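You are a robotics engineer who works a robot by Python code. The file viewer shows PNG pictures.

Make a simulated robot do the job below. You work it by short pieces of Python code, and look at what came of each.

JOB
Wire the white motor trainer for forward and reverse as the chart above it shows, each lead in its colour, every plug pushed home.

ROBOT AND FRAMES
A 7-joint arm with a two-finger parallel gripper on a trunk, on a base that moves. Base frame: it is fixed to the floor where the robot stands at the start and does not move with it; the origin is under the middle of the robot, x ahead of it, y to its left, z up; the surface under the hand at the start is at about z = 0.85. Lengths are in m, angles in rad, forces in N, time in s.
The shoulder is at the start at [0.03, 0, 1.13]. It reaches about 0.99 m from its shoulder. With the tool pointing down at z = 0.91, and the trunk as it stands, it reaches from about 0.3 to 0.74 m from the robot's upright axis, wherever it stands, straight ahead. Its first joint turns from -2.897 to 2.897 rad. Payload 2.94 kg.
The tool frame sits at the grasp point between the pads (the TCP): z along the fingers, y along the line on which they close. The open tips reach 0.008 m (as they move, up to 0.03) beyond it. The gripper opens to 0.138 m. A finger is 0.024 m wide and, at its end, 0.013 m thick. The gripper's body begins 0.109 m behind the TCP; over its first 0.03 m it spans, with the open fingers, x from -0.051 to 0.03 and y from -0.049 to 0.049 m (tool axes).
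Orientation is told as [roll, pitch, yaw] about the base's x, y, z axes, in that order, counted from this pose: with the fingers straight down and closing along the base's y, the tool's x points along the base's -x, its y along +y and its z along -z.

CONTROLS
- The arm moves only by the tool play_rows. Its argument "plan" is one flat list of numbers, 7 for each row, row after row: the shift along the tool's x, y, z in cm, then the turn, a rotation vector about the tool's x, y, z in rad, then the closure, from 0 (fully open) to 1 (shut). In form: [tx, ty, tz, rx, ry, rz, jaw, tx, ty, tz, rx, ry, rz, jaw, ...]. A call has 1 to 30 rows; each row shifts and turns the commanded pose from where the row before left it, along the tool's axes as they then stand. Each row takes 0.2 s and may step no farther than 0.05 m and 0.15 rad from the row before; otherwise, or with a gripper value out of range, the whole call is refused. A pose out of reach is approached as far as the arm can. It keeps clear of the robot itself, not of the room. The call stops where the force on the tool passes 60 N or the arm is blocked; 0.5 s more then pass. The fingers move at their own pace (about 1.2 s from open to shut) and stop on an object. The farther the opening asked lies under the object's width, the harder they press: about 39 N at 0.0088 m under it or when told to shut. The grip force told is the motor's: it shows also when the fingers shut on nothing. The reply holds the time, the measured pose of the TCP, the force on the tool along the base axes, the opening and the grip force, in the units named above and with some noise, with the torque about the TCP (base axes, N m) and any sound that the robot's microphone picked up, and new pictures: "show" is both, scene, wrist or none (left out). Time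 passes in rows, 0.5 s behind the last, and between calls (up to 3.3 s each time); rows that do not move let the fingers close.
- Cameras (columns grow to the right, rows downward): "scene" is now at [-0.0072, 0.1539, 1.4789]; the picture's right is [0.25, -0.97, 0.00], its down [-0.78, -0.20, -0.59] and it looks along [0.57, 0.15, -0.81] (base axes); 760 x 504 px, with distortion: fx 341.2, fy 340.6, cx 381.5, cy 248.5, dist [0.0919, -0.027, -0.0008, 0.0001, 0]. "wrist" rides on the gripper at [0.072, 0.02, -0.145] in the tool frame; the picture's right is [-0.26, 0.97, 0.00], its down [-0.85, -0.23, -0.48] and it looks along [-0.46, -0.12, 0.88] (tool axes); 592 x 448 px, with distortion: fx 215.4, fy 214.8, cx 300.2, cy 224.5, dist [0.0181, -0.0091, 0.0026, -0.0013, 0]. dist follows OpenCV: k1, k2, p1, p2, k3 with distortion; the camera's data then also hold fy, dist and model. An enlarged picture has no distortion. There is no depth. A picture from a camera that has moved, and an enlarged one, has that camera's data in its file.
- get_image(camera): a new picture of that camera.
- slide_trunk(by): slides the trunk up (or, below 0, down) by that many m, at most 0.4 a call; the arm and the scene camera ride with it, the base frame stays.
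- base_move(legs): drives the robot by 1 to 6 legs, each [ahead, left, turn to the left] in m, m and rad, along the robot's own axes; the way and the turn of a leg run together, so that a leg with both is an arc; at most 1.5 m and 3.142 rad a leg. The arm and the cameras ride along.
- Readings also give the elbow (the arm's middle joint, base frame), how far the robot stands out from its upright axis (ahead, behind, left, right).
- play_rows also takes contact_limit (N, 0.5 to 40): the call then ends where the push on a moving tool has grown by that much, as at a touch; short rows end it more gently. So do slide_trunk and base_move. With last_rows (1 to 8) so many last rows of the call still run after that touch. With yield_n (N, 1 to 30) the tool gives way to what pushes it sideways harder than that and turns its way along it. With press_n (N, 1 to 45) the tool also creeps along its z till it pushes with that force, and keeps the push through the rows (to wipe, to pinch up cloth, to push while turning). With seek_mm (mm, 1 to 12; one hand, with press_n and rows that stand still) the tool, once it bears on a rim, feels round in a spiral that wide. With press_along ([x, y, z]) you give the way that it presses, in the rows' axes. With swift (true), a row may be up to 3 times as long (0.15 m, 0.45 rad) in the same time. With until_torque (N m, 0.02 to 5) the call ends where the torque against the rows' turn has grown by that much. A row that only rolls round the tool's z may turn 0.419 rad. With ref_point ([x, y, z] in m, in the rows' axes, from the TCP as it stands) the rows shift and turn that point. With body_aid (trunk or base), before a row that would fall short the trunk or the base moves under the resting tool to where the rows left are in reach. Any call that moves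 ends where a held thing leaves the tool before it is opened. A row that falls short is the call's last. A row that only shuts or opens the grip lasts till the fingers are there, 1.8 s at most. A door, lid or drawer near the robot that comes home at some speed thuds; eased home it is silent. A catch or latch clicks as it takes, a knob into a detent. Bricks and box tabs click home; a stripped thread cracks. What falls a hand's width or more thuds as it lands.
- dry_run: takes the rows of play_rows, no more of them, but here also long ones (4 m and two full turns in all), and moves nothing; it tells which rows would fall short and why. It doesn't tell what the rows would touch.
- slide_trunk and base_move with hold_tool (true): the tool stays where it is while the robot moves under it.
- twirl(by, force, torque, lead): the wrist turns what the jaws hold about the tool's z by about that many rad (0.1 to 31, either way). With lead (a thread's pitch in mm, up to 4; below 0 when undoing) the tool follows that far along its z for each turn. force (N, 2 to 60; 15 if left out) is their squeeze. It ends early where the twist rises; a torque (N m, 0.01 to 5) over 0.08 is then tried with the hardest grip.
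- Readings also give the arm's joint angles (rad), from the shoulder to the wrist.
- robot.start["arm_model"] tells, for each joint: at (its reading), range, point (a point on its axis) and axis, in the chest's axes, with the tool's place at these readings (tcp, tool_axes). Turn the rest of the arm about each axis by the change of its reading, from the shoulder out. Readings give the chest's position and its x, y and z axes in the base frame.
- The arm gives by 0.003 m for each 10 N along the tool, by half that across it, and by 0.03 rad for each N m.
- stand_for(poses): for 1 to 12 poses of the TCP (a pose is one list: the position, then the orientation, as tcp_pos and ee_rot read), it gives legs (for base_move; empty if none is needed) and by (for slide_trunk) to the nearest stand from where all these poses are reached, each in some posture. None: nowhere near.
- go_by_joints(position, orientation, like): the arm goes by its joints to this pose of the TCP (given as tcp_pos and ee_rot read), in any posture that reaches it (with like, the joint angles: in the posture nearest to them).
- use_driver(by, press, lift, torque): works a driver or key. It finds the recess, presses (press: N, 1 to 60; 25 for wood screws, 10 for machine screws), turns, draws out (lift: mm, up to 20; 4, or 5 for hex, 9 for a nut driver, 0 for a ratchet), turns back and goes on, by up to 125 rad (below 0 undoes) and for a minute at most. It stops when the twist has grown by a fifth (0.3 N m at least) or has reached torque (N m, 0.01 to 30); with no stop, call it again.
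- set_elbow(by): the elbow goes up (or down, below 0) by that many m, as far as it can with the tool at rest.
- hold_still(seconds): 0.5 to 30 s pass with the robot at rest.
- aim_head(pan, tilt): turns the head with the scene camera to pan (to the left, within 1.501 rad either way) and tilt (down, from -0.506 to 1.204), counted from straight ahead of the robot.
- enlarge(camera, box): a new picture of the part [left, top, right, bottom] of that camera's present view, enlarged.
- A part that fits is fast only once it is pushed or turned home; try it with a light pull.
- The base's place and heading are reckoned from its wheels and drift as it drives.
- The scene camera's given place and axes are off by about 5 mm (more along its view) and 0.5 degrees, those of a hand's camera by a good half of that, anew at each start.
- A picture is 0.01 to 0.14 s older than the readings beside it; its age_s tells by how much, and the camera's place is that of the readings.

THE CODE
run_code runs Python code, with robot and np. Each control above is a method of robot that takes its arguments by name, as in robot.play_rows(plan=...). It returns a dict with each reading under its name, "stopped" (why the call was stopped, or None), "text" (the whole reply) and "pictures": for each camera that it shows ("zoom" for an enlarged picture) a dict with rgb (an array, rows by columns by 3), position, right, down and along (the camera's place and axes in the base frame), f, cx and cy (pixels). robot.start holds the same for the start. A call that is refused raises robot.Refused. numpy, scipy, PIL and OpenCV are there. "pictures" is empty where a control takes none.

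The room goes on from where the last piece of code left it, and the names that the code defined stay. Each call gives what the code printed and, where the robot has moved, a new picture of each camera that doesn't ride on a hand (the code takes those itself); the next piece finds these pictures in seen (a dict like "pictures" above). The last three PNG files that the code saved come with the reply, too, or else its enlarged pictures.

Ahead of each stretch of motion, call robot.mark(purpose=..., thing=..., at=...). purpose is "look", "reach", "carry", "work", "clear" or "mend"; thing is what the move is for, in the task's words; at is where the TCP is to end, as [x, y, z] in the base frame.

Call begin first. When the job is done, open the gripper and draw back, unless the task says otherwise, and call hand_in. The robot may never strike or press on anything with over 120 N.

Request:
begin()

```text
The code runs in /workdir/runs/start0.
clock: 0.0
tcp_pos: [0.5362, 0.0023, 1.2095]
ee_rot: [0.0, 0.0, 0.0]
ft_force: [0.1, 0.3, -0.4]
moment: [-0.05, 0.0, 0.01]
grip_width: 0.1382
grasp_force: 0.1
joint angles: [-0.168, 0.354, -0.236, 1.251, 0.08, 1.545, -0.056]
elbow: [0.1847, 0.0144, 1.457]
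trunk travel left (down, up): [-0.35, 0.104]
robot x, y, heading: [-0.002, -0.0034, 0.002]
stands out: [0.587, 0.283, 0.283, 0.283]
chest position: [-0.0004, 0.0003, 1.1293]
chest axes: [[1.0, 0.0, 0.0], [0.0, 1.0, 0.0], [0.0, 0.0, 1.0]]
head pan, tilt: [0.253, 0.942]
at 0 s; pictures: scene
```

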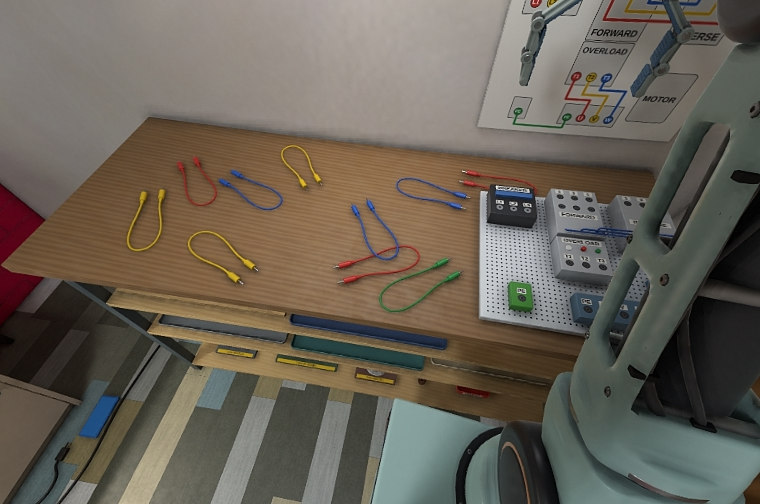

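```python
print(robot.start.keys())
print(robot.start['arm_model'])
print(robot.start['text'])
from PIL import Image
r=robot.get_image(camera='wrist')
print(r['text'])
p=r['pictures']['wrist']
print({k:v for k,v in p.items() if k!='rgb'})
Image.fromarray(p['rgb']).resize((1184,896),Image.LANCZOS).save('w.png')
r=robot.enlarge(camera='scene',box=[470,0,760,170])
p=r['pictures']['zoom'];print({k:v for k,v in p.items() if k!='rgb'}, p['rgb'].shape)
Image.fromarray(p['rgb']).save('z1.png')
r=robot.enlarge(camera='scene',box=[450,160,700,350])
p=r['pictures']['zoom']
Image.fromarray(p['rgb']).save('z2.png')
```

```text
dict_keys(['stopped', 'text', 'clock', 'tcp_pos', 'ee_rot', 'ft_force', 'moment', 'grip_width', 'grasp_force', 'joint angles', 'elbow', 'trunk travel left (down, up)', 'robot x, y, heading', 'stands out', 'chest position', 'chest axes', 'head pan, tilt', 'pictures', 'arm_model'])
{'at': [-0.16808, 0.3543, -0.23492, 1.25105, 0.08098, 1.54479, -0.05533], 'range': [[-2.86234, 2.86234], [-1.46608, 2.05949], [-2.56563, 2.56563], [0.03491, 2.56563], [-2.86234, 2.86234], [-2.00713, 2.00713], [-3.00197, 3.00197]], 'point': [[0.03, 0.0, -0.14], [0.03, 0.0, 0.0], [0.067, 0.0063, 0.1013], [0.1852, 0.0183, 0.3261], [0.2981, 0.0149, 0.3573], [0.5356, 0.0019, 0.3512], [0.5357, 0.0019, 0.2812]], 'axis': [[0.0, 0.0, -1.0], [-0.1673, 0.9859, 0.0], [0.3421, 0.0581, 0.9379], [0.0524, 0.9954, -0.0807], [0.9982, -0.0547, -0.0255], [0.0547, 0.9985, 0.0002], [0.0005, 0.0001, -1.0]], 'slides': [False, False, False, False, False, False, False], 'tcp': [0.5358, 0.0019, 0.0792], 'tool_axes': [[-1.0, -0.0006, -0.0005], [-0.0006, 1.0, 0.0001], [0.0005, 0.0001, -1.0]]}
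clock: 0.0
tcp_pos: [0.5362, 0.0023, 1.2095]
ee_rot: [0.0, 0.0, 0.0]
ft_force: [0.1, 0.3, -0.4]
moment: [-0.05, 0.0, 0.01]
grip_width: 0.1382
grasp_force: 0.1
joint angles: [-0.168, 0.354, -0.236, 1.251, 0.08, 1.545, -0.056]
elbow: [0.1847, 0.0144, 1.457]
trunk travel left (down, up): [-0.35, 0.104]
robot x, y, heading: [-0.002, -0.0034, 0.002]
stands out: [0.587, 0.283, 0.283, 0.283]
chest position: [-0.0004, 0.0003, 1.1293]
chest axes: [[1.0, 0.0, 0.0], [0.0, 1.0, 0.0], [0.0, 0.0, 1.0]]
head pan, tilt: [0.253, 0.942]
taken
{'position': array([0.465 , 0.0228, 1.354 ]), 'right': array([0.2606, 0.9655, 0.0013]), 'down': array([ 0.8488, -0.2297,  0.4762]), 'along': array([ 0.46  , -0.123 , -0.8794]), 'f': 215.4, 'cx': 300.2, 'cy': 224.5, 'fy': 214.8, 'dist': array([ 0.0181, -0.0091,  0.0026, -0.0013,  0.    ]), 'model': 'radial', 'age_s': 0.033}
{'position': array([-0.0072,  0.1539,  1.4789]), 'right': array([ 0.2507, -0.9681,  0.    ]), 'down': array([-0.7827, -0.2027, -0.5884]), 'along': array([ 0.5696,  0.1475, -0.8086]), 'f': 964.1, 'cx': -239.7, 'cy': 692.4, 'age_s': 0.049} (505, 760, 3)
at 0 s; pictures: w.png, z1.png, z2.png
```

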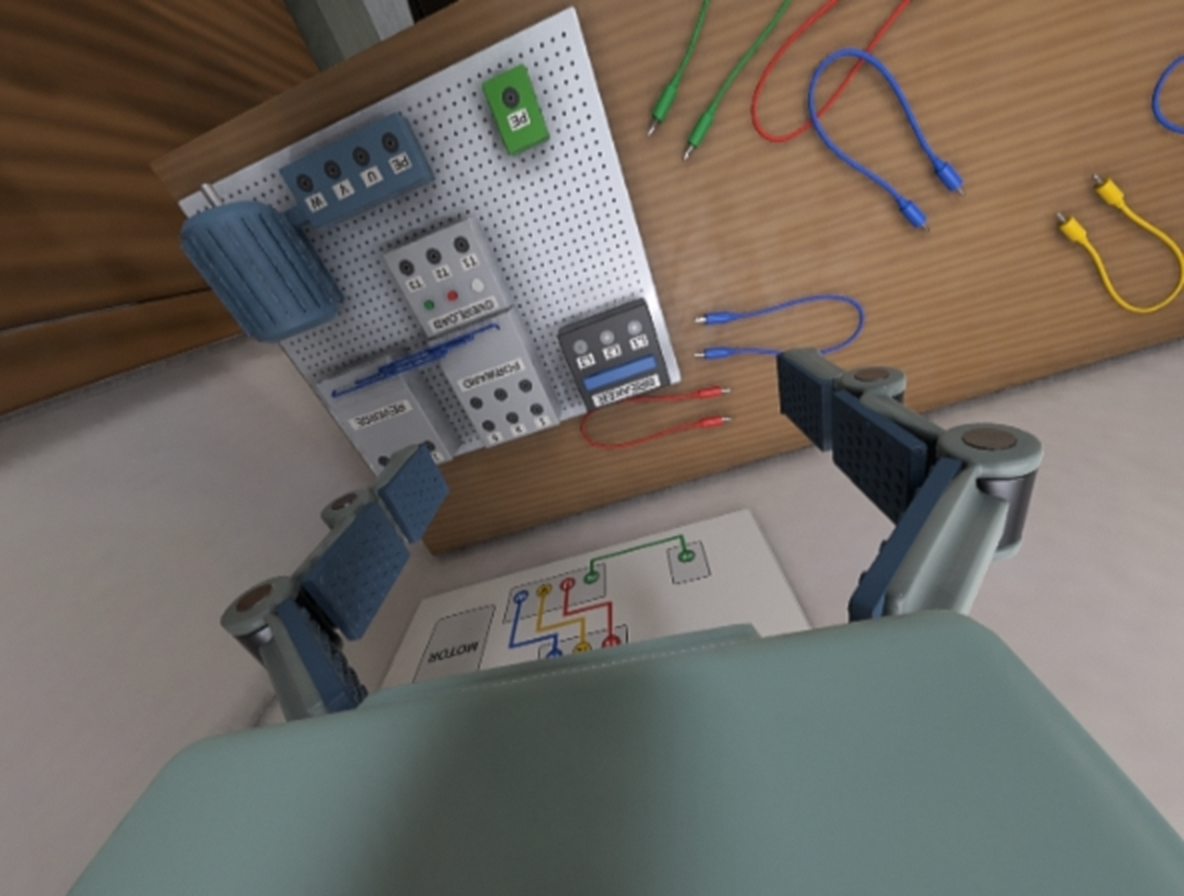

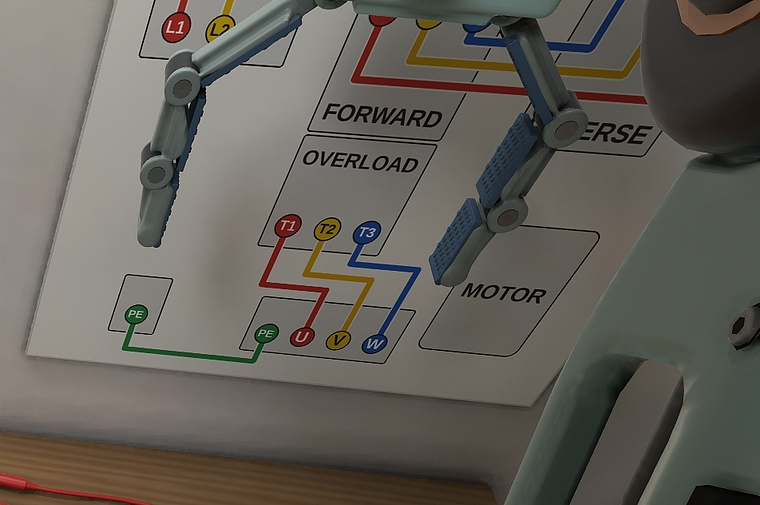

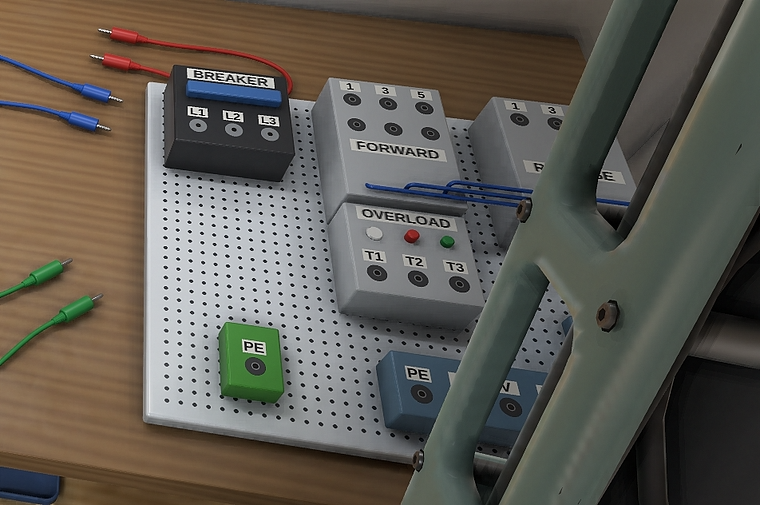

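```python
def zoom(cam,box,name):
    r=robot.enlarge(camera=cam,box=box)
    p=r['pictures']['zoom']
    Image.fromarray(p['rgb']).save(name)
    return p
S0=robot.get_image(camera='scene')['pictures']['scene']
print({k:v for k,v in S0.items() if k!='rgb'})
zA=zoom('scene',[110,130,340,300],'z1.png')
zB=zoom('scene',[310,150,550,320],'z2.png')
zC=zoom('wrist',[60,0,360,240],'z3.png')
```

```text
{'position': array([-0.0072,  0.1539,  1.4789]), 'right': array([ 0.2507, -0.9681,  0.    ]), 'down': array([-0.7827, -0.2027, -0.5884]), 'along': array([ 0.5696,  0.1475, -0.8086]), 'f': 341.2, 'cx': 381.5, 'cy': 248.5, 'fy': 340.6, 'dist': array([ 0.0919, -0.027 , -0.0008,  0.0001,  0.    ]), 'model': 'radial', 'age_s': 0.049}
at 0 s; pictures: z1.png, z2.png, z3.png
```

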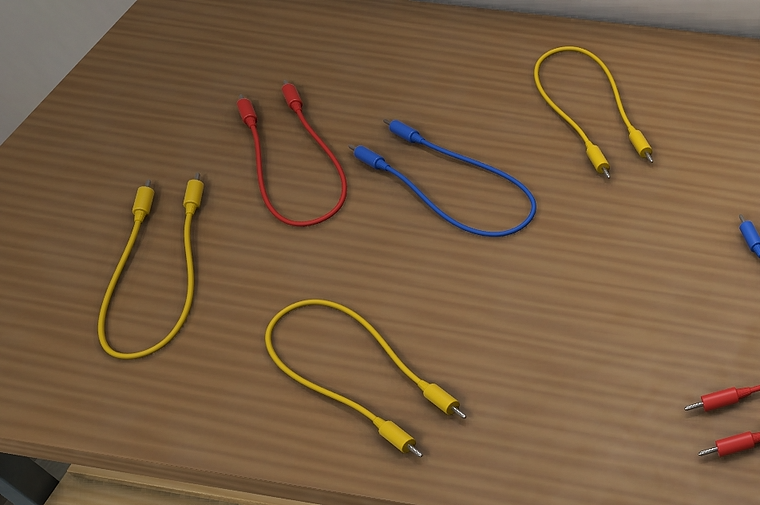

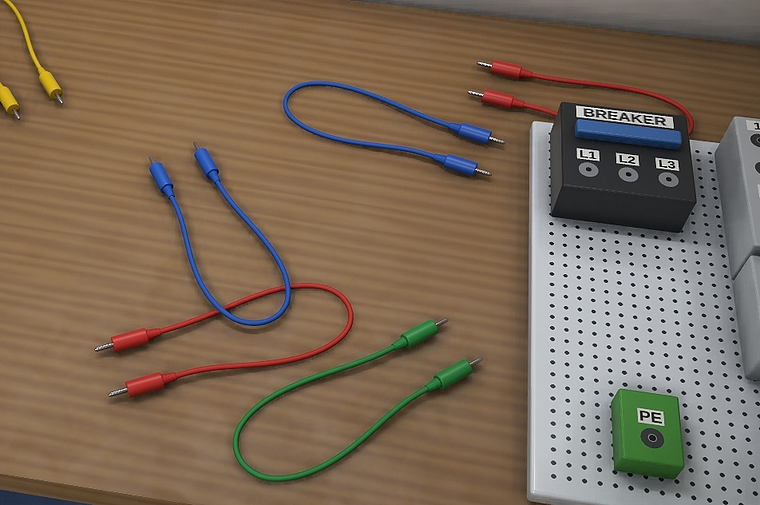

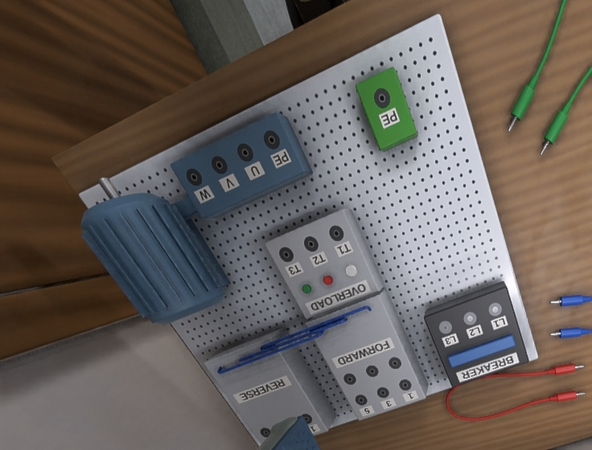

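```python
W0=robot.get_image(camera='wrist')['pictures']['wrist']
zAll={}
for i,b in enumerate([[110,170,230,260],[170,140,290,220],[180,220,290,295],[260,135,360,205],[320,190,440,300],[380,160,500,240],[370,240,490,320],[470,170,600,260],[490,230,620,330]]):
    zAll[i]=robot.enlarge(camera='scene',box=b)['pictures']['zoom']
wAll={}
for i,b in enumerate([[70,50,210,160],[170,10,310,120],[160,100,300,230],[260,120,400,230],[300,0,440,110],[400,10,540,120],[480,60,592,170]]):
    wAll[i]=robot.enlarge(camera='wrist',box=b)['pictures']['zoom']
robot.mark(purpose='look',thing='the chart above the trainer',at=[0.536,0.002,1.21])
r=robot.aim_head(pan=-0.1,tilt=0.45)
print(r['text'])
```

```text
clock: 1.3
tcp_pos: [0.5362, 0.0023, 1.2095]
ee_rot: [0.0, 0.0, 0.0]
ft_force: [0.7, 0.4, 0.5]
moment: [-0.01, -0.03, -0.01]
grip_width: 0.1382
grasp_force: 0.1
joint angles: [-0.168, 0.354, -0.236, 1.251, 0.08, 1.545, -0.056]
elbow: [0.1847, 0.0144, 1.457]
trunk travel left (down, up): [-0.35, 0.104]
robot x, y, heading: [-0.002, -0.0034, 0.002]
stands out: [0.587, 0.283, 0.283, 0.283]
chest position: [-0.0004, 0.0003, 1.1293]
chest axes: [[1.0, 0.0, 0.0], [0.0, 1.0, 0.0], [0.0, 0.0, 1.0]]
head pan, tilt: [-0.099, 0.452]
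at 1 s; pictures: scene, 023_zoom.png, 024_zoom.png, 025_zoom.png
```

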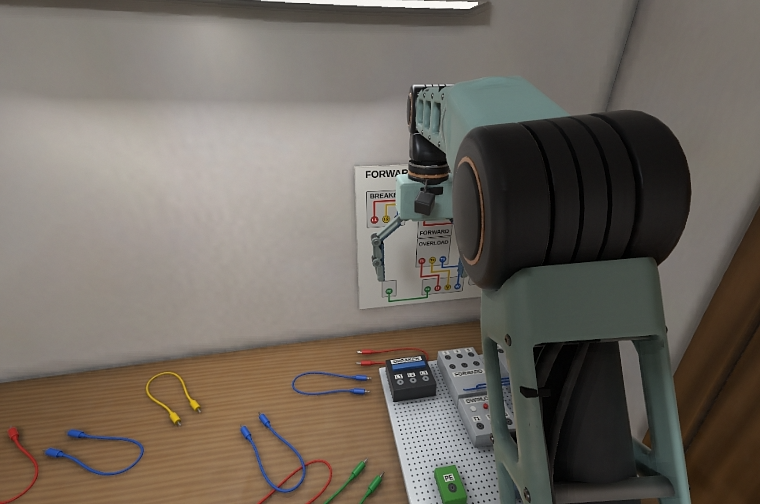

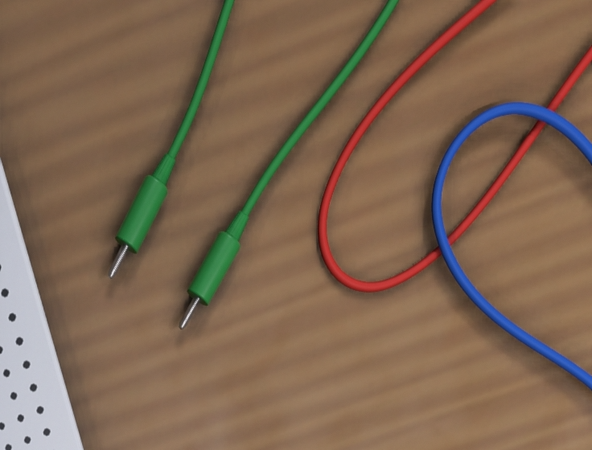

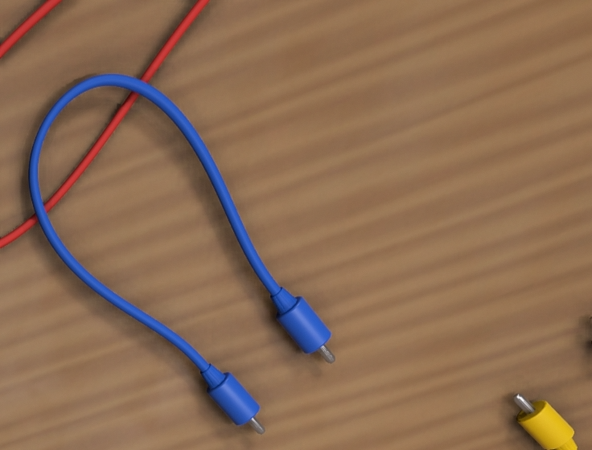

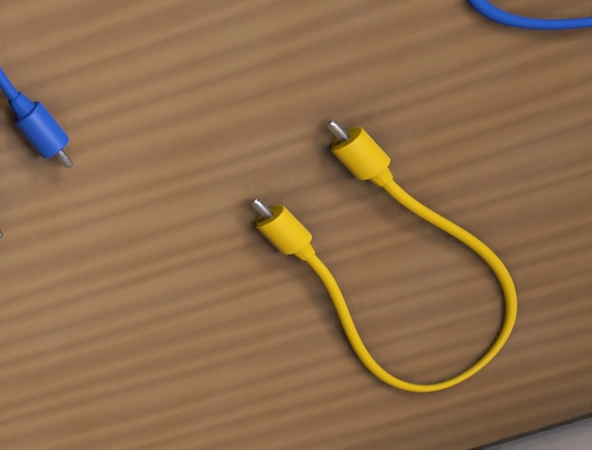

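```python
import cv2, pickle
from scipy.spatial.transform import Rotation as Rot
np.set_printoptions(precision=4,suppress=True,linewidth=150)
def Kof(p):
    K=np.array([[p['f'],0,p['cx']],[0,p.get('fy',p['f']),p['cy']],[0,0,1.]])
    d=np.array(p.get('dist',np.zeros(5)),float)
    return K,d
def Rc(p):
    M=np.array([p['right'],p['down'],p['along']]).T
    u,s,v=np.linalg.svd(M); return u@v
def ray(p,uv):
    K,d=Kof(p)
    x=cv2.undistortPointsIter(np.array([[uv]],float),K,d,None,None,(3,50,1e-9))[0,0]
    v=Rc(p)@np.array([x[0],x[1],1.]); return np.array(p['position'],float),v/np.linalg.norm(v)
def proj(p,X):
    K,d=Kof(p); X=np.atleast_2d(X)
    Xc=(X-p['position'])@Rc(p)
    return cv2.projectPoints(Xc,np.zeros(3),np.zeros(3),K,d)[0][:,0,:]
def onz(p,uv,z):
    o,v=ray(p,uv); return o+v*(z-o[2])/v[2]
def tri(obs):
    A=np.zeros((3,3));b=np.zeros(3);rs=[ray(p,uv) for p,uv in obs]
    for o,v in rs:
        M=np.eye(3)-np.outer(v,v);A+=M;b+=M@o
    X=np.linalg.solve(A,b)
    return X,[np.linalg.norm(np.cross(X-o,v)) for o,v in rs]
def sv(p,name,scale=1):
    im=Image.fromarray(p['rgb'] if isinstance(p,dict) else p)
    if scale!=1: im=im.resize((int(im.width*scale),int(im.height*scale)),Image.LANCZOS)
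    im.save(name)
S1=seen['scene']
zS1=zoom('scene',[350,160,490,320],'z1.png')
sv(zAll[7],'z2.png');sv(zAll[8],'z3.png')
```

```text
at 1 s; pictures: z1.png, z2.png, z3.png
```

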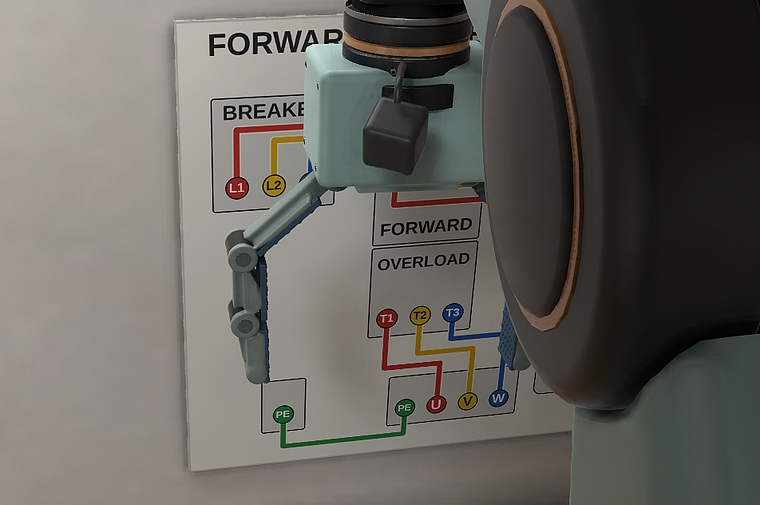

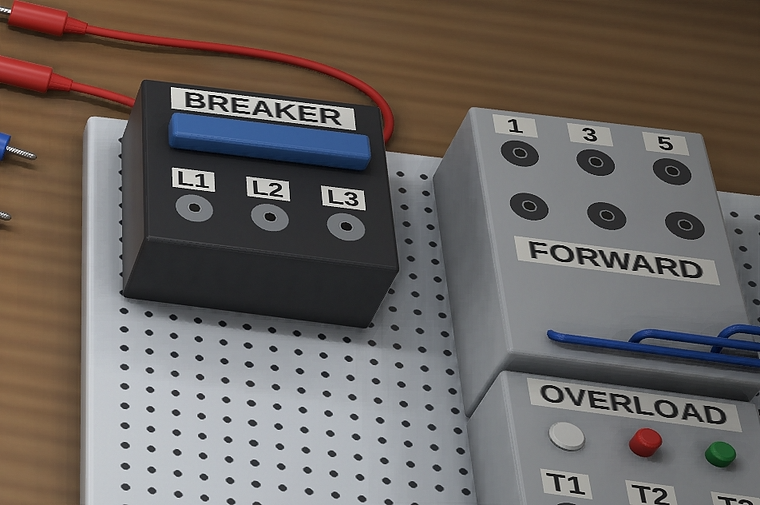

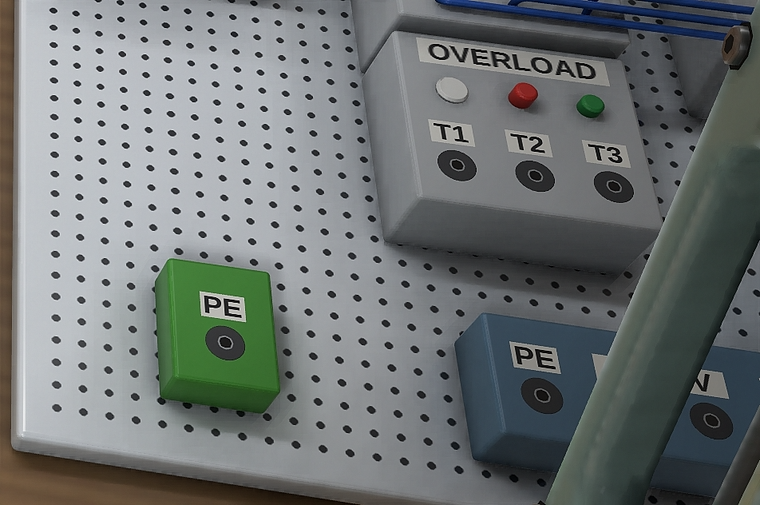

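```python
sv(wAll[0],'z1.png');sv(wAll[2],'z2.png');sv(wAll[3],'z3.png')
```

```text
at 1 s; pictures: z1.png, z2.png, z3.png
```

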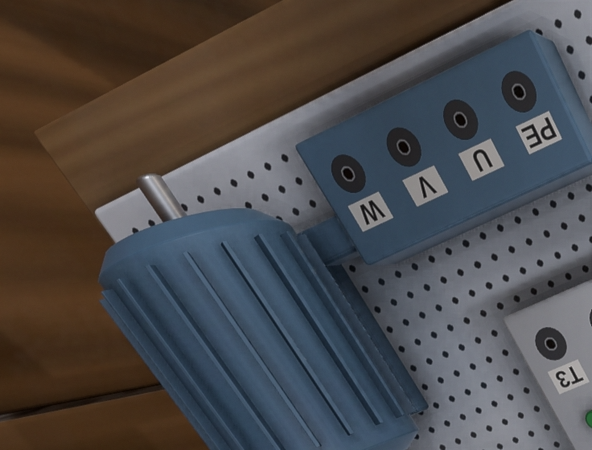

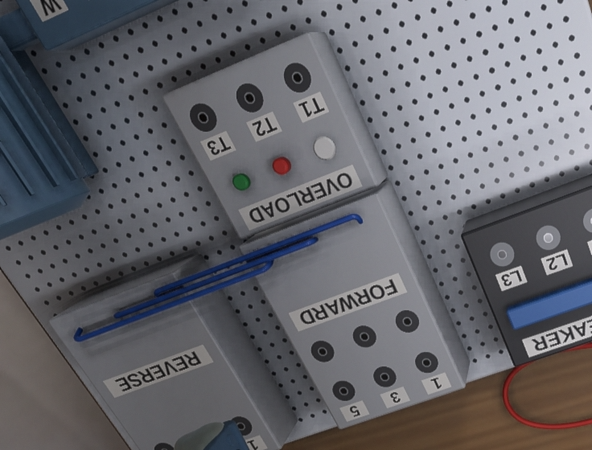

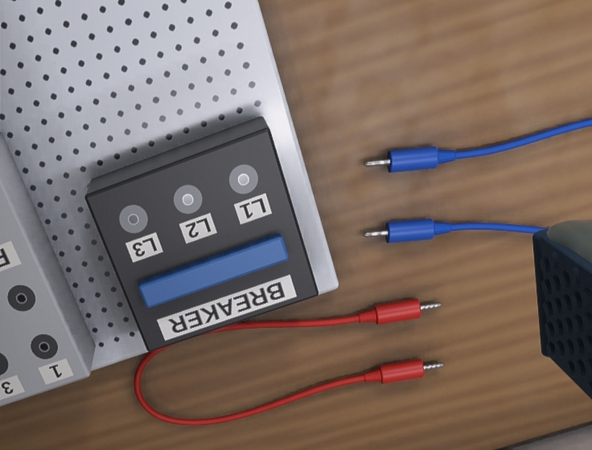

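```python
pairs={
'L1':[(zAll[7],(194.5,207)),(wAll[3],(243.5,179))],
'L2':[(zAll[7],(270,216.5)),(wAll[3],(188,199))],
'L3':[(zAll[7],(346,226)),(wAll[3],(133.5,219))],
'F1a':[(zAll[7],(520,153)),(wAll[2],(426.5,362))],
'F3a':[(zAll[7],(596,161.5)),(wAll[2],(385,376.5))],
'F5a':[(zAll[7],(672,171)),(wAll[2],(343.5,391))],
'F1b':[(zAll[7],(529.5,205.5)),(wAll[2],(407.5,321))],
'F3b':[(zAll[7],(607,215)),(wAll[2],(365,336))],
'F5b':[(zAll[7],(684.5,225)),(wAll[2],(322.5,351))],
'T1':[(zAll[8],(457,164.5)),(wAll[2],(297,77.5))],
'T2':[(zAll[8],(535,175.5)),(wAll[2],(250,97.5))],
'T3':[(zAll[8],(613.5,186)),(wAll[2],(203,117.5))],
'MPE':[(zAll[8],(542.5,395.5)),(wAll[0],(519,91.5))],
'V':[(zAll[8],(711.5,420.5)),(wAll[0],(403.5,146.5))],
'bcornerFL':[(zAll[7],(88,118)),(wAll[3],(337,289))],
'bluetip1':[(zAll[7],(36,156)),(wAll[3],(364,234))],
'bluetip2':[(zAll[7],(10,216)),(wAll[3],(365,163))],
}
for k,o in pairs.items():
    X,e=tri(o);print(k,X,np.round(e,4))
sv(wAll[1],'z1.png');sv(zAll[6],'z2.png');sv(zAll[5],'z3.png')
```

```text
L1 [0.57   0.0308 0.9111] [0.0001 0.0001]
L2 [0.5723 0.0016 0.9111] [0. 0.]
L3 [ 0.575  -0.0277  0.9108] [0. 0.]
F1a [ 0.6269 -0.093   0.9172] [0.0003 0.0003]
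F3a [ 0.6294 -0.1221  0.9173] [0.0004 0.0004]
F5a [ 0.6323 -0.1518  0.9166] [0.0003 0.0003]
F1b [ 0.5979 -0.0954  0.9171] [0.0003 0.0003]
F3b [ 0.6003 -0.1245  0.9171] [0.0005 0.0005]
F5b [ 0.6029 -0.154   0.9165] [0.0003 0.0003]
T1 [ 0.4541 -0.1081  0.9078] [0. 0.]
T2 [ 0.4565 -0.1373  0.9076] [0.0002 0.0002]
T3 [ 0.4591 -0.1668  0.9075] [0.0001 0.0001]
MPE [ 0.3639 -0.1375  0.8971] [0.0001 0.0001]
V [ 0.3687 -0.1962  0.8972] [0.0001 0.0001]
bcornerFL [0.6554 0.0701 0.8689] [0.0006 0.0006]
bluetip1 [0.6278 0.0903 0.8674] [0.0003 0.0003]
bluetip2 [0.5893 0.0973 0.8672] [0.0004 0.0004]
at 1 s; pictures: z1.png, z2.png, z3.png
```

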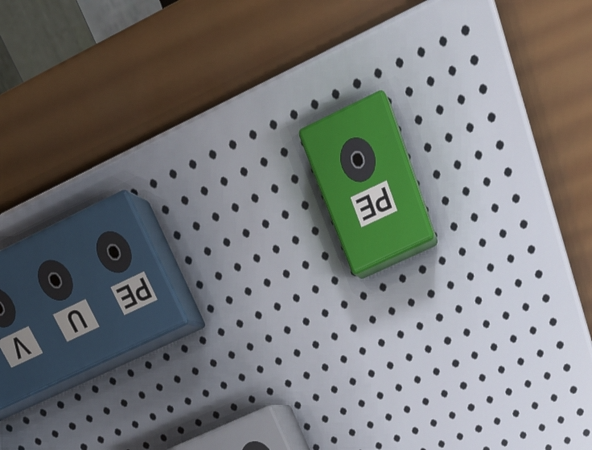

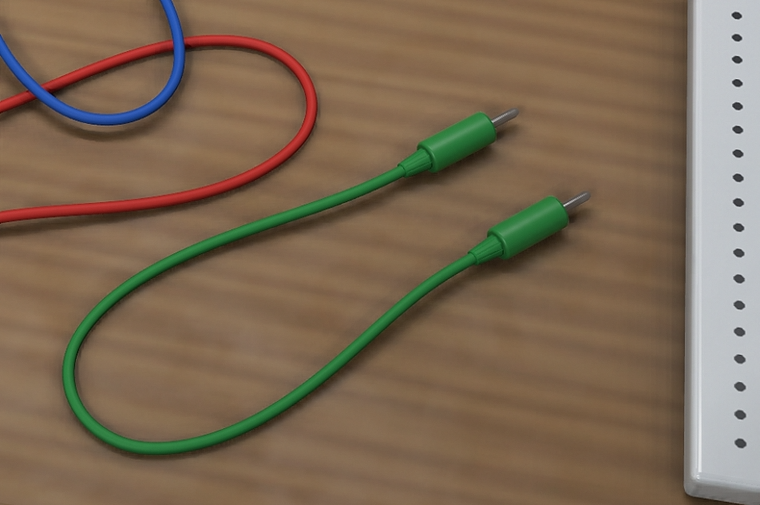

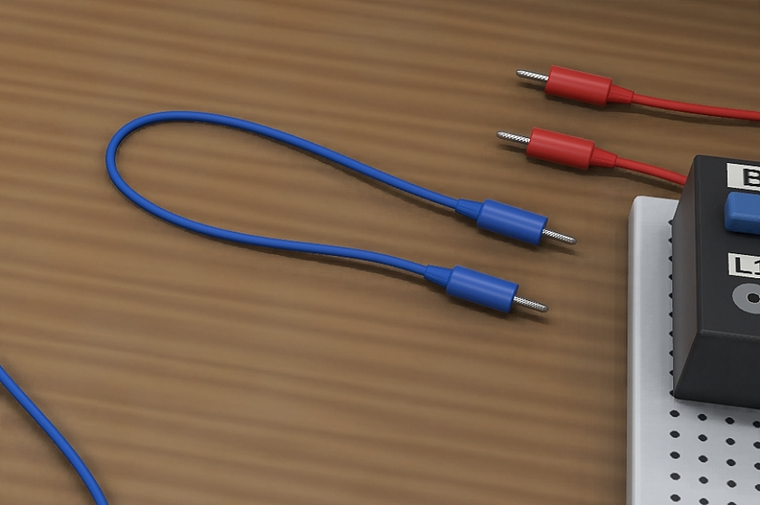

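```python
pairs2={
'PE':[(zAll[8],(225,342)),(wAll[1],(358,159))],
'g1tip':[(zAll[6],(517,112)),(wAll[4],(182,327))],
'g1front':[(zAll[6],(490,124)),(wAll[4],(198,298))],
'g1back':[(zAll[6],(427,157)),(wAll[4],(231,236))],
'g1relief':[(zAll[6],(400,170)),(wAll[4],(245,213))],
'g2tip':[(zAll[6],(589,195)),(wAll[4],(111,276))],
'g2front':[(zAll[6],(562,208)),(wAll[4],(126,245))],
'g2back':[(zAll[6],(498,243)),(wAll[4],(158,179))],
'b1tip':[(zAll[5],(576,240)),(wAll[3],(364,234))],
'b1front':[(zAll[5],(543,231)),(wAll[3],(388,232))],
'b1back':[(zAll[5],(480,214)),(wAll[3],(433,229))],
'b1rel':[(zAll[5],(456,206)),(wAll[3],(450,227))],
}
X2={}
for k,o in pairs2.items():
    X,e=tri(o);X2[k]=X;print(k,X,np.round(e,4), onz(*o[0],0.857))
for a,b in [('g1tip','g1front'),('g1front','g1back'),('g1back','g1relief'),('b1tip','b1front'),('b1front','b1back'),('b1back','b1rel')]:
    print(a,b,np.linalg.norm(onz(*pairs2[a][0],0.857)-onz(*pairs2[b][0],0.857)))
# top-down rectified view
def topview(p,z,x0,x1,y0,y1,res=0.001):
    xs=np.arange(x1,x0,-res); ys=np.arange(y1,y0,-res)
    Xg,Yg=np.meshgrid(xs,ys,indexing='ij')
    P=np.stack([Xg,Yg,np.full_like(Xg,z)],-1).reshape(-1,3)
    uv=proj(p,P).reshape(len(xs),len(ys),2).astype(np.float32)
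    im=cv2.remap(p['rgb'],uv[...,0],uv[...,1],cv2.INTER_CUBIC)
    return im
def grid(im,x1,y1,res,step=0.1):
    im=im.copy()
    for x in np.arange(-1,2,step):
        r=int(round((x1-x)/res))
        if 0<=r<im.shape[0]: cv2.line(im,(0,r),(im.shape[1],r),(255,255,255),1); cv2.putText(im,'%.2f'%x,(2,r-2),0,0.4,(255,255,255),1)
    for y in np.arange(-1,2,step):
        c=int(round((y1-y)/res))
        if 0<=c<im.shape[1]: cv2.line(im,(c,0),(c,im.shape[0]),(255,255,255),1); cv2.putText(im,'%.2f'%y,(c+2,12),0,0.4,(255,255,255),1)
    return im
sv(grid(topview(S0,0.857,0.2,0.85,-0.4,1.05),0.85,1.05,0.001),'z1.png')
sv(grid(topview(W0,0.90,0.25,0.8,-0.45,0.2,0.0006),0.8,0.2,0.0006),'z2.png')
```

```text
PE [ 0.3605 -0.026   0.8919] [0.0001 0.0001] [ 0.3824 -0.0366  0.857 ]
g1tip [0.4398 0.1124 0.8644] [0.0001 0.0001] [0.4451 0.1118 0.857 ]
g1front [0.4308 0.1209 0.8668] [0.0002 0.0002] [0.4377 0.1202 0.857 ]
g1back [0.4121 0.1394 0.8663] [0.0002 0.0002] [0.4186 0.1393 0.857 ]
g1relief [0.4055 0.1471 0.8649] [0.0004 0.0004] [0.4109 0.1475 0.857 ]
g2tip [0.4121 0.0843 0.8643] [0.0001 0.0001] [0.417  0.0834 0.857 ]
g2front [0.403  0.0928 0.8669] [0.0002 0.0002] [0.4095 0.0917 0.857 ]
g2back [0.384  0.1113 0.8668] [0.0002 0.0002] [0.3903 0.1108 0.857 ]
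b1tip [0.6278 0.0903 0.8673] [0.0003 0.0003] [0.6387 0.0895 0.857 ]
b1front [0.6304 0.1035 0.8666] [0.0001 0.0001] [0.6404 0.1028 0.857 ]
b1back [0.6361 0.1286 0.8641] [0.0001 0.0001] [0.6436 0.1284 0.857 ]
b1rel [0.6375 0.1382 0.8646] [0.0004 0.0004] [0.6457 0.1384 0.857 ]
g1tip g1front 0.011243042012381346
g1front g1back 0.027056746353869367
g1back g1relief 0.011151449863380451
b1tip b1front 0.013402725726157387
b1front b1back 0.025816452271195587
b1back b1rel 0.0101791482113155
at 1 s; pictures: z1.png, z2.png
```

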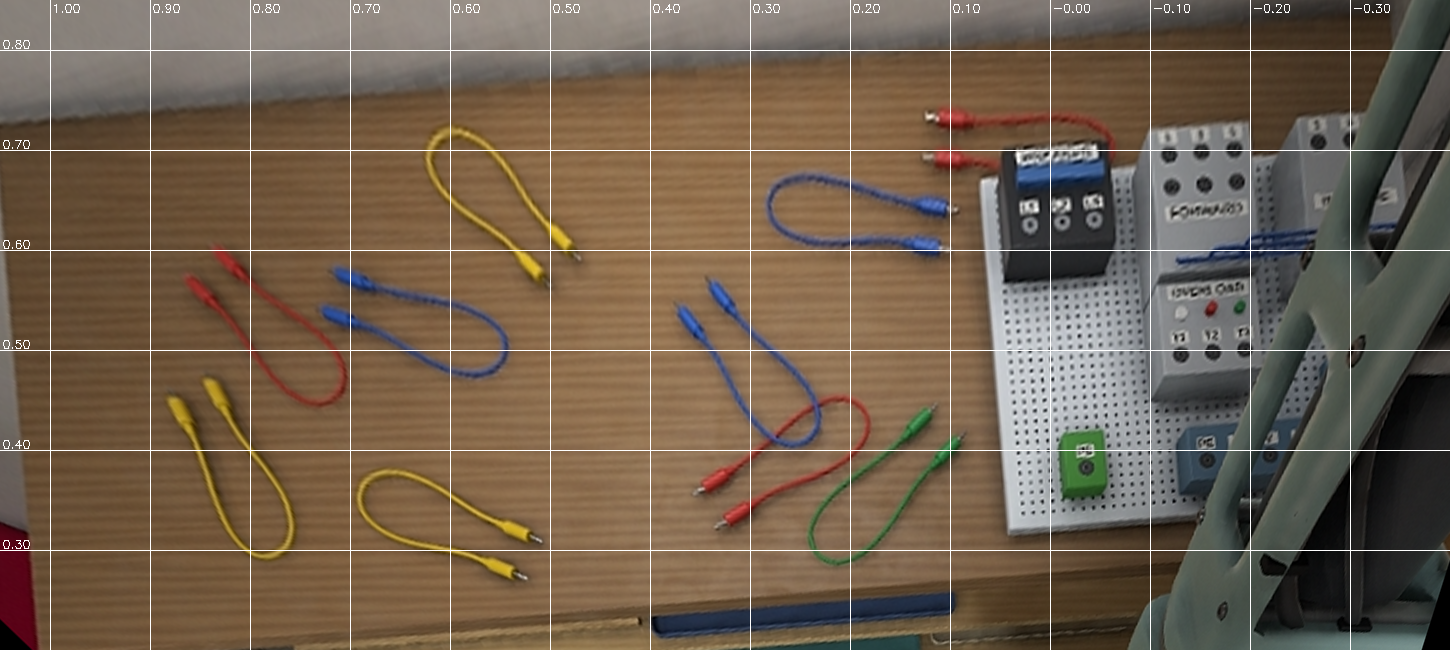

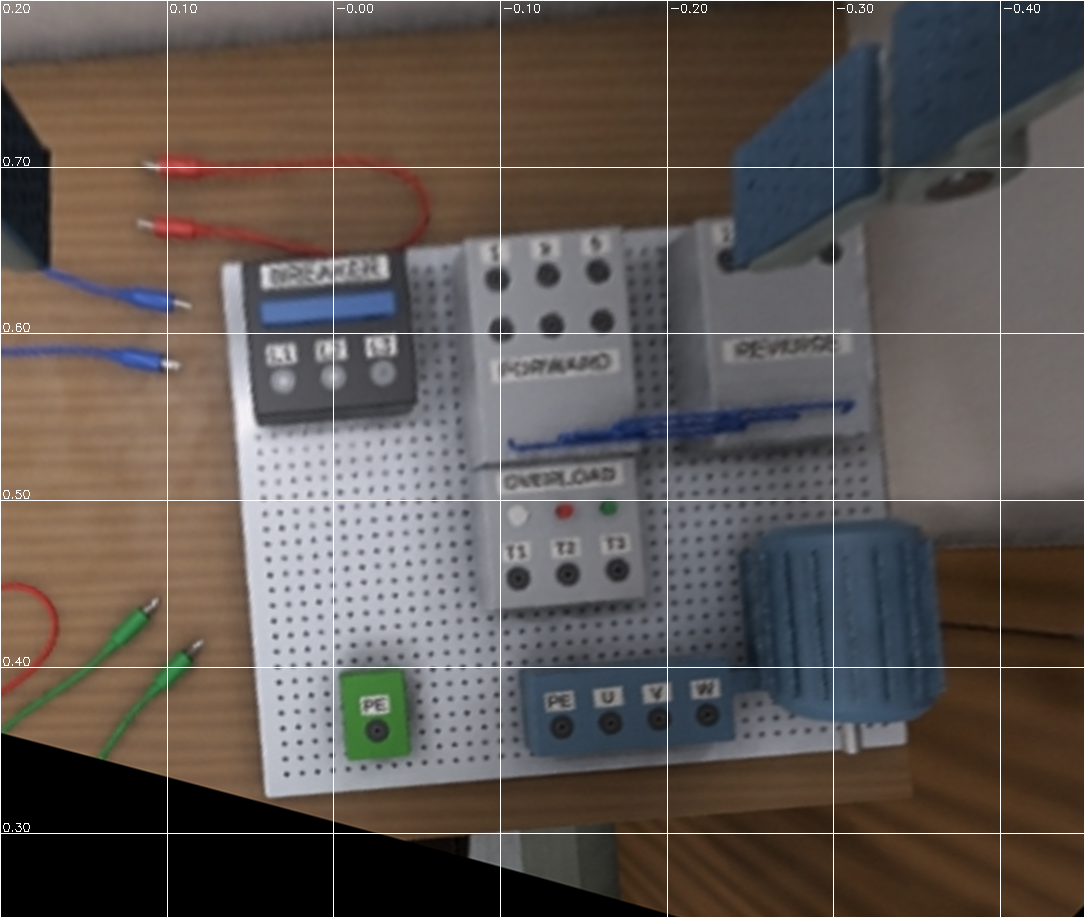

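```python
AM=robot.start['arm_model']
q0=np.array(AM['at']);QR=np.array(AM['range']);PT=np.array(AM['point']);AX=np.array(AM['axis']);AX/=np.linalg.norm(AX,axis=1)[:,None]
T0p=np.array(AM['tcp']);T0R=np.array(AM['tool_axes']).T
u_,s_,v_=np.linalg.svd(T0R);T0R=u_@v_
R0=np.diag([-1.,1,-1])
def rv(v): return Rot.from_rotvec(v).as_matrix()
def rlog(R): return Rot.from_matrix(R).as_rotvec()
def rpy2R(e): return Rot.from_euler('xyz',e).as_matrix()@R0
def R2rpy(R): return Rot.from_matrix(R@R0.T).as_euler('xyz')
def rod(a,t):
    K=np.array([[0,-a[2],a[1]],[a[2],0,-a[0]],[-a[1],a[0],0]])
    return np.eye(3)+np.sin(t)*K+(1-np.cos(t))*K@K
def fk(q):
    R=np.eye(3);t=np.zeros(3);ps=[];ax=[]
    for i in range(7):
        ps.append(R@PT[i]+t);ax.append(R@AX[i])
        Ri=rod(AX[i],q[i]-q0[i]);ti=PT[i]-Ri@PT[i]
        t=R@ti+t;R=R@Ri
    return R@T0p+t,R@T0R,np.array(ps),np.array(ax)
def ik(p,R,q,chest,head=0.,it=60,qref=None,kn=0.0):
    Rb=rod([0,0,1],head);p=Rb.T@(p-chest);R=Rb.T@R;q=np.array(q,float)
    for k in range(it):
        tp,tR,ps,ax=fk(q)
        e=np.r_[p-tp,0.3*rlog(R@tR.T)]
        J=np.vstack([np.cross(ax,tp-ps).T,0.3*ax.T])
        Ji=J.T@np.linalg.inv(J@J.T+1e-4*np.eye(6))
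        dq=Ji@e
        if qref is not None and k<it-8: dq+=(np.eye(7)-Ji@J)@(kn*(qref-q))
        m=np.abs(dq).max()
        if m>0.3:dq*=0.3/m
        q=np.clip(q+dq,QR[:,0]+0.02,QR[:,1]-0.02)
        if np.linalg.norm(e)<2e-5 and qref is None:break
    tp,tR,ps,ax=fk(q)
    return q,np.linalg.norm(np.r_[p-tp,0.3*rlog(R@tR.T)]),ps@Rb.T+chest
def pickR(psi,al):
    # pin heading psi, tool al below the horizontal, camera on top
    d=np.array([np.cos(psi),np.sin(psi),0]);up=np.array([0,0,1.])
    z=np.cos(al)*d-np.sin(al)*up;x=np.sin(al)*d+np.cos(al)*up
    return np.array([x,np.cross(z,x),z]).T
def insR(lam,al):
    # hand leans toward heading lam
    h=np.array([np.cos(lam),np.sin(lam),0]);d=np.array([0,0,-1.])
    z=np.cos(al)*d-np.sin(al)*h;x=np.sin(al)*d+np.cos(al)*h
    return np.array([x,np.cross(z,x),z]).T
D=np.deg2rad
print(insR(np.pi,0))
print({k:r[k] for k in r if k not in('text','pictures')} if 'tcp_pos' in r else r.keys())
r=robot.dry_run(plan=[0,0,5,0,0,0,0.5]);print(r)
import time;t=time.time();print(ik(np.array([0.5,0.1,0.9]),insR(np.pi,0.5),q0,np.array([0,0,1.13])),time.time()-t)
import os;print(os.cpu_count())
```

```text
[[-1.  0.  0.]
 [ 0.  1.  0.]
 [ 0.  0. -1.]]
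{'stopped': None, 'clock': 1.3, 'tcp_pos': [0.5362, 0.0023, 1.2095], 'ee_rot': [0.0, 0.0, 0.0], 'ft_force': [0.7, 0.4, 0.5], 'moment': [-0.01, -0.03, -0.01], 'grip_width': 0.1382, 'grasp_force': 0.1, 'joint angles': [-0.168, 0.354, -0.236, 1.251, 0.08, 1.545, -0.056], 'elbow': [0.1847, 0.0144, 1.457], 'trunk travel left (down, up)': [-0.35, 0.104], 'robot x, y, heading': [-0.002, -0.0034, 0.002], 'stands out': [0.587, 0.283, 0.283, 0.283], 'chest position': [-0.0004, 0.0003, 1.1293], 'chest axes': [[1.0, 0.0, 0.0], [0.0, 1.0, 0.0], [0.0, 0.0, 1.0]], 'head pan, tilt': [-0.099, 0.452]}
{'stopped': None, 'text': 'every row is in reach', 'every row is in reach': '', 'pictures': {}}
(array([-0.6159,  0.4507, -0.3676,  2.295 , -0.0978, -0.0563,  0.4197]), np.float64(2.932505190275217e-08), array([[0.03  , 0.    , 0.99  ],
       [0.03  , 0.    , 1.13  ],
       [0.0684, 0.0272, 1.2272],
       [0.1885, 0.0972, 1.4402],
       [0.2664, 0.1054, 1.353 ],
       [0.3695, 0.1   , 1.1387],
       [0.4032, 0.1   , 1.0773]])) 0.021673202514648438
2
at 1 s; pictures: scene
```

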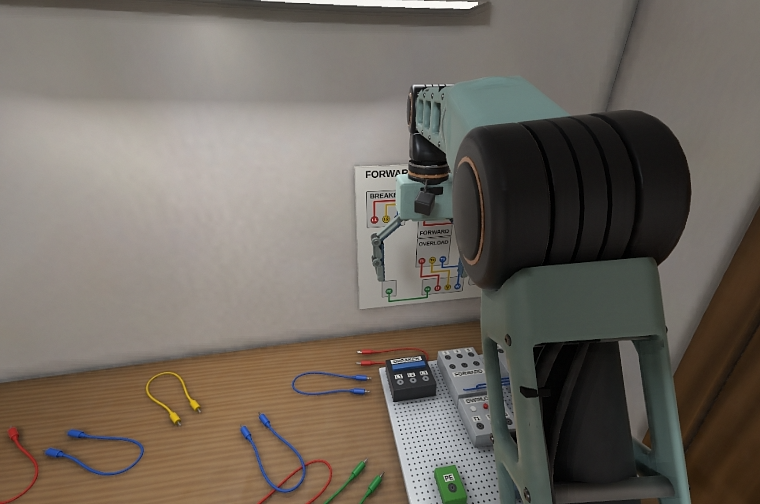

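```python
f1=zoom('wrist',[170,200,250,290],'z1.png')
f2=zoom('wrist',[370,150,470,250],'z2.png')
f3=zoom('scene',[345,330,455,410],'z3.png')
```

```text
at 1 s; pictures: z1.png, z2.png, z3.png
```

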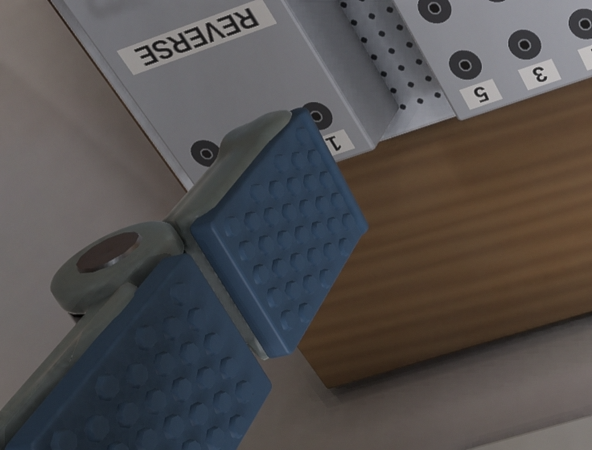

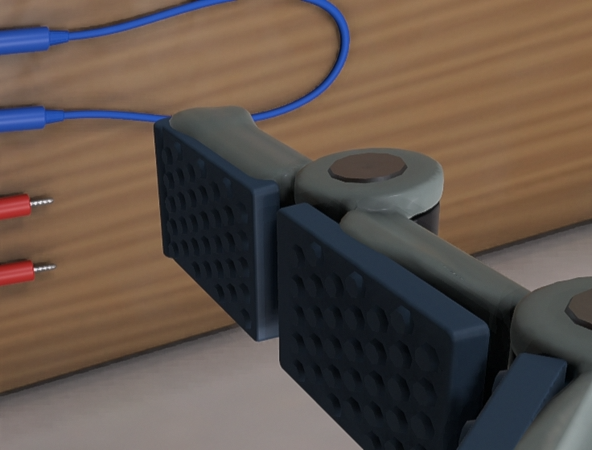

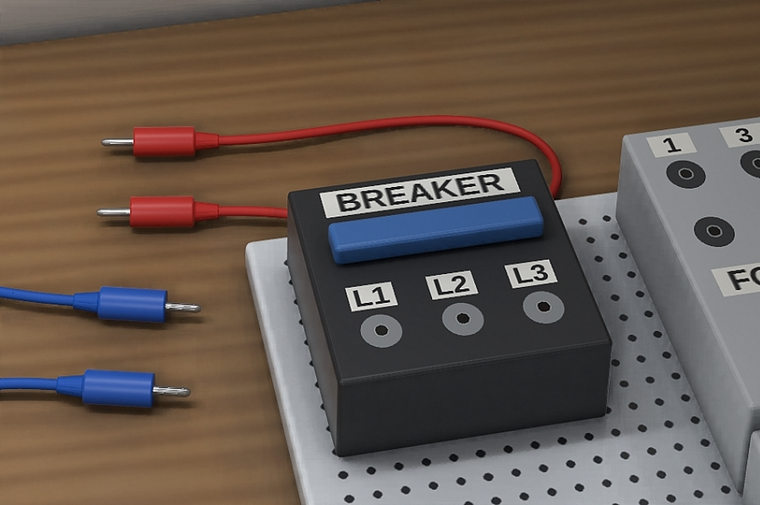

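```python
tp=np.array([0.5362,0.0023,1.2095]);tR=R0
def toolray(p,uv,tp,tR):
    o,v=ray(p,uv);return tR.T@(o-tp),tR.T@v
def ony(p,uv,y,tp,tR):
    o,v=toolray(p,uv,tp,tR);return o+v*(y-o[1])/v[1]
for uv in [(304,109),(367,226),(203,226),(282,357),(193,258),(271,385)]: print('R',ony(f1,uv,-0.0691,tp,tR))
for uv in [(154,124),(163,254),(254,187),(255,340),(279,212),(279,365),(468,336)]: print('L',ony(f2,uv,0.0691,tp,tR))
print(ony(f2,(367,166),0.083,tp,tR),ony(f1,(107,252),-0.083,tp,tR))
print(tR.T@(f1['position']-tp),tR.T@Rc(f1))
for uv in [(103,142),(135,141),(196,141),(219,141),(98,212),(131,211),(194,211),(218,211),(200,308),(166,306),(100,303),(190,391),(154,390),(84,387)]:
    print(uv,onz(f3,uv,0.857))
o,v=ray(f3,(118,305));dist=np.linalg.norm(onz(f3,(118,305),0.857)-o)
print('diam',np.linalg.norm(np.cross(ray(f3,(130,289))[1],ray(f3,(129,321))[1]))*dist)
print('board corner',onz(f3,(247,243),0.862),'breaker',onz(f3,(288,194),0.902),onz(f3,(533,159),0.902),onz(f3,(340,381),0.902),onz(f3,(338,456),0.862))
print('wall',onz(S1,(0,383),0.85),onz(S1,(200,360),0.85),onz(S1,(470,323),0.85))
```

```text
R [ 0.0116 -0.0691  0.0099]
R [-0.0122 -0.0691  0.0103]
R [ 0.0128 -0.0691 -0.0257]
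R [-0.0101 -0.0691 -0.0259]
R [ 0.0111 -0.0691 -0.0306]
R [-0.0108 -0.0691 -0.0309]
L [0.0136 0.0691 0.0043]
L [-0.0095  0.0691  0.0048]
L [ 0.0158  0.0691 -0.0305]
L [-0.0071  0.0691 -0.0295]
L [ 0.015   0.0691 -0.037 ]
L [-0.007   0.0691 -0.0364]
L [ 0.017   0.0691 -0.0714]
[ 0.0146  0.083  -0.0297] [ 0.0127 -0.083  -0.0263]
[ 0.0712  0.0205 -0.1445] [[-0.2606 -0.8488 -0.46  ]
 [ 0.9655 -0.2297 -0.123 ]
 [-0.0013 -0.4762  0.8794]]
(103, 142) [0.7388 0.1209 0.857 ]
(135, 141) [0.738  0.1073 0.857 ]
(196, 141) [0.7354 0.0815 0.857 ]
(219, 141) [0.7345 0.0717 0.857 ]
(98, 212) [0.6985 0.1243 0.857 ]
(131, 211) [0.6977 0.1109 0.857 ]
(194, 211) [0.6951 0.0852 0.857 ]
(218, 211) [0.6942 0.0755 0.857 ]
(200, 308) [0.6439 0.0866 0.857 ]
(166, 306) [0.6462 0.0997 0.857 ]
(100, 303) [0.6502 0.1252 0.857 ]
(190, 391) [0.6045 0.0933 0.857 ]
(154, 390) [0.6063 0.1066 0.857 ]
(84, 387) [0.6103 0.1325 0.857 ]
diam 0.011650547527646857
board corner [0.6706 0.0658 0.862 ] breaker [0.6543 0.0513 0.902 ] [ 0.6635 -0.0465  0.902 ] [0.5637 0.0432 0.902 ] [0.5662 0.0429 0.862 ]
wall [0.7471 0.9684 0.85  ] [0.7658 0.5329 0.85  ] [ 0.8394 -0.2315  0.85  ]
at 1 s; pictures: none, as the robot has not moved
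```

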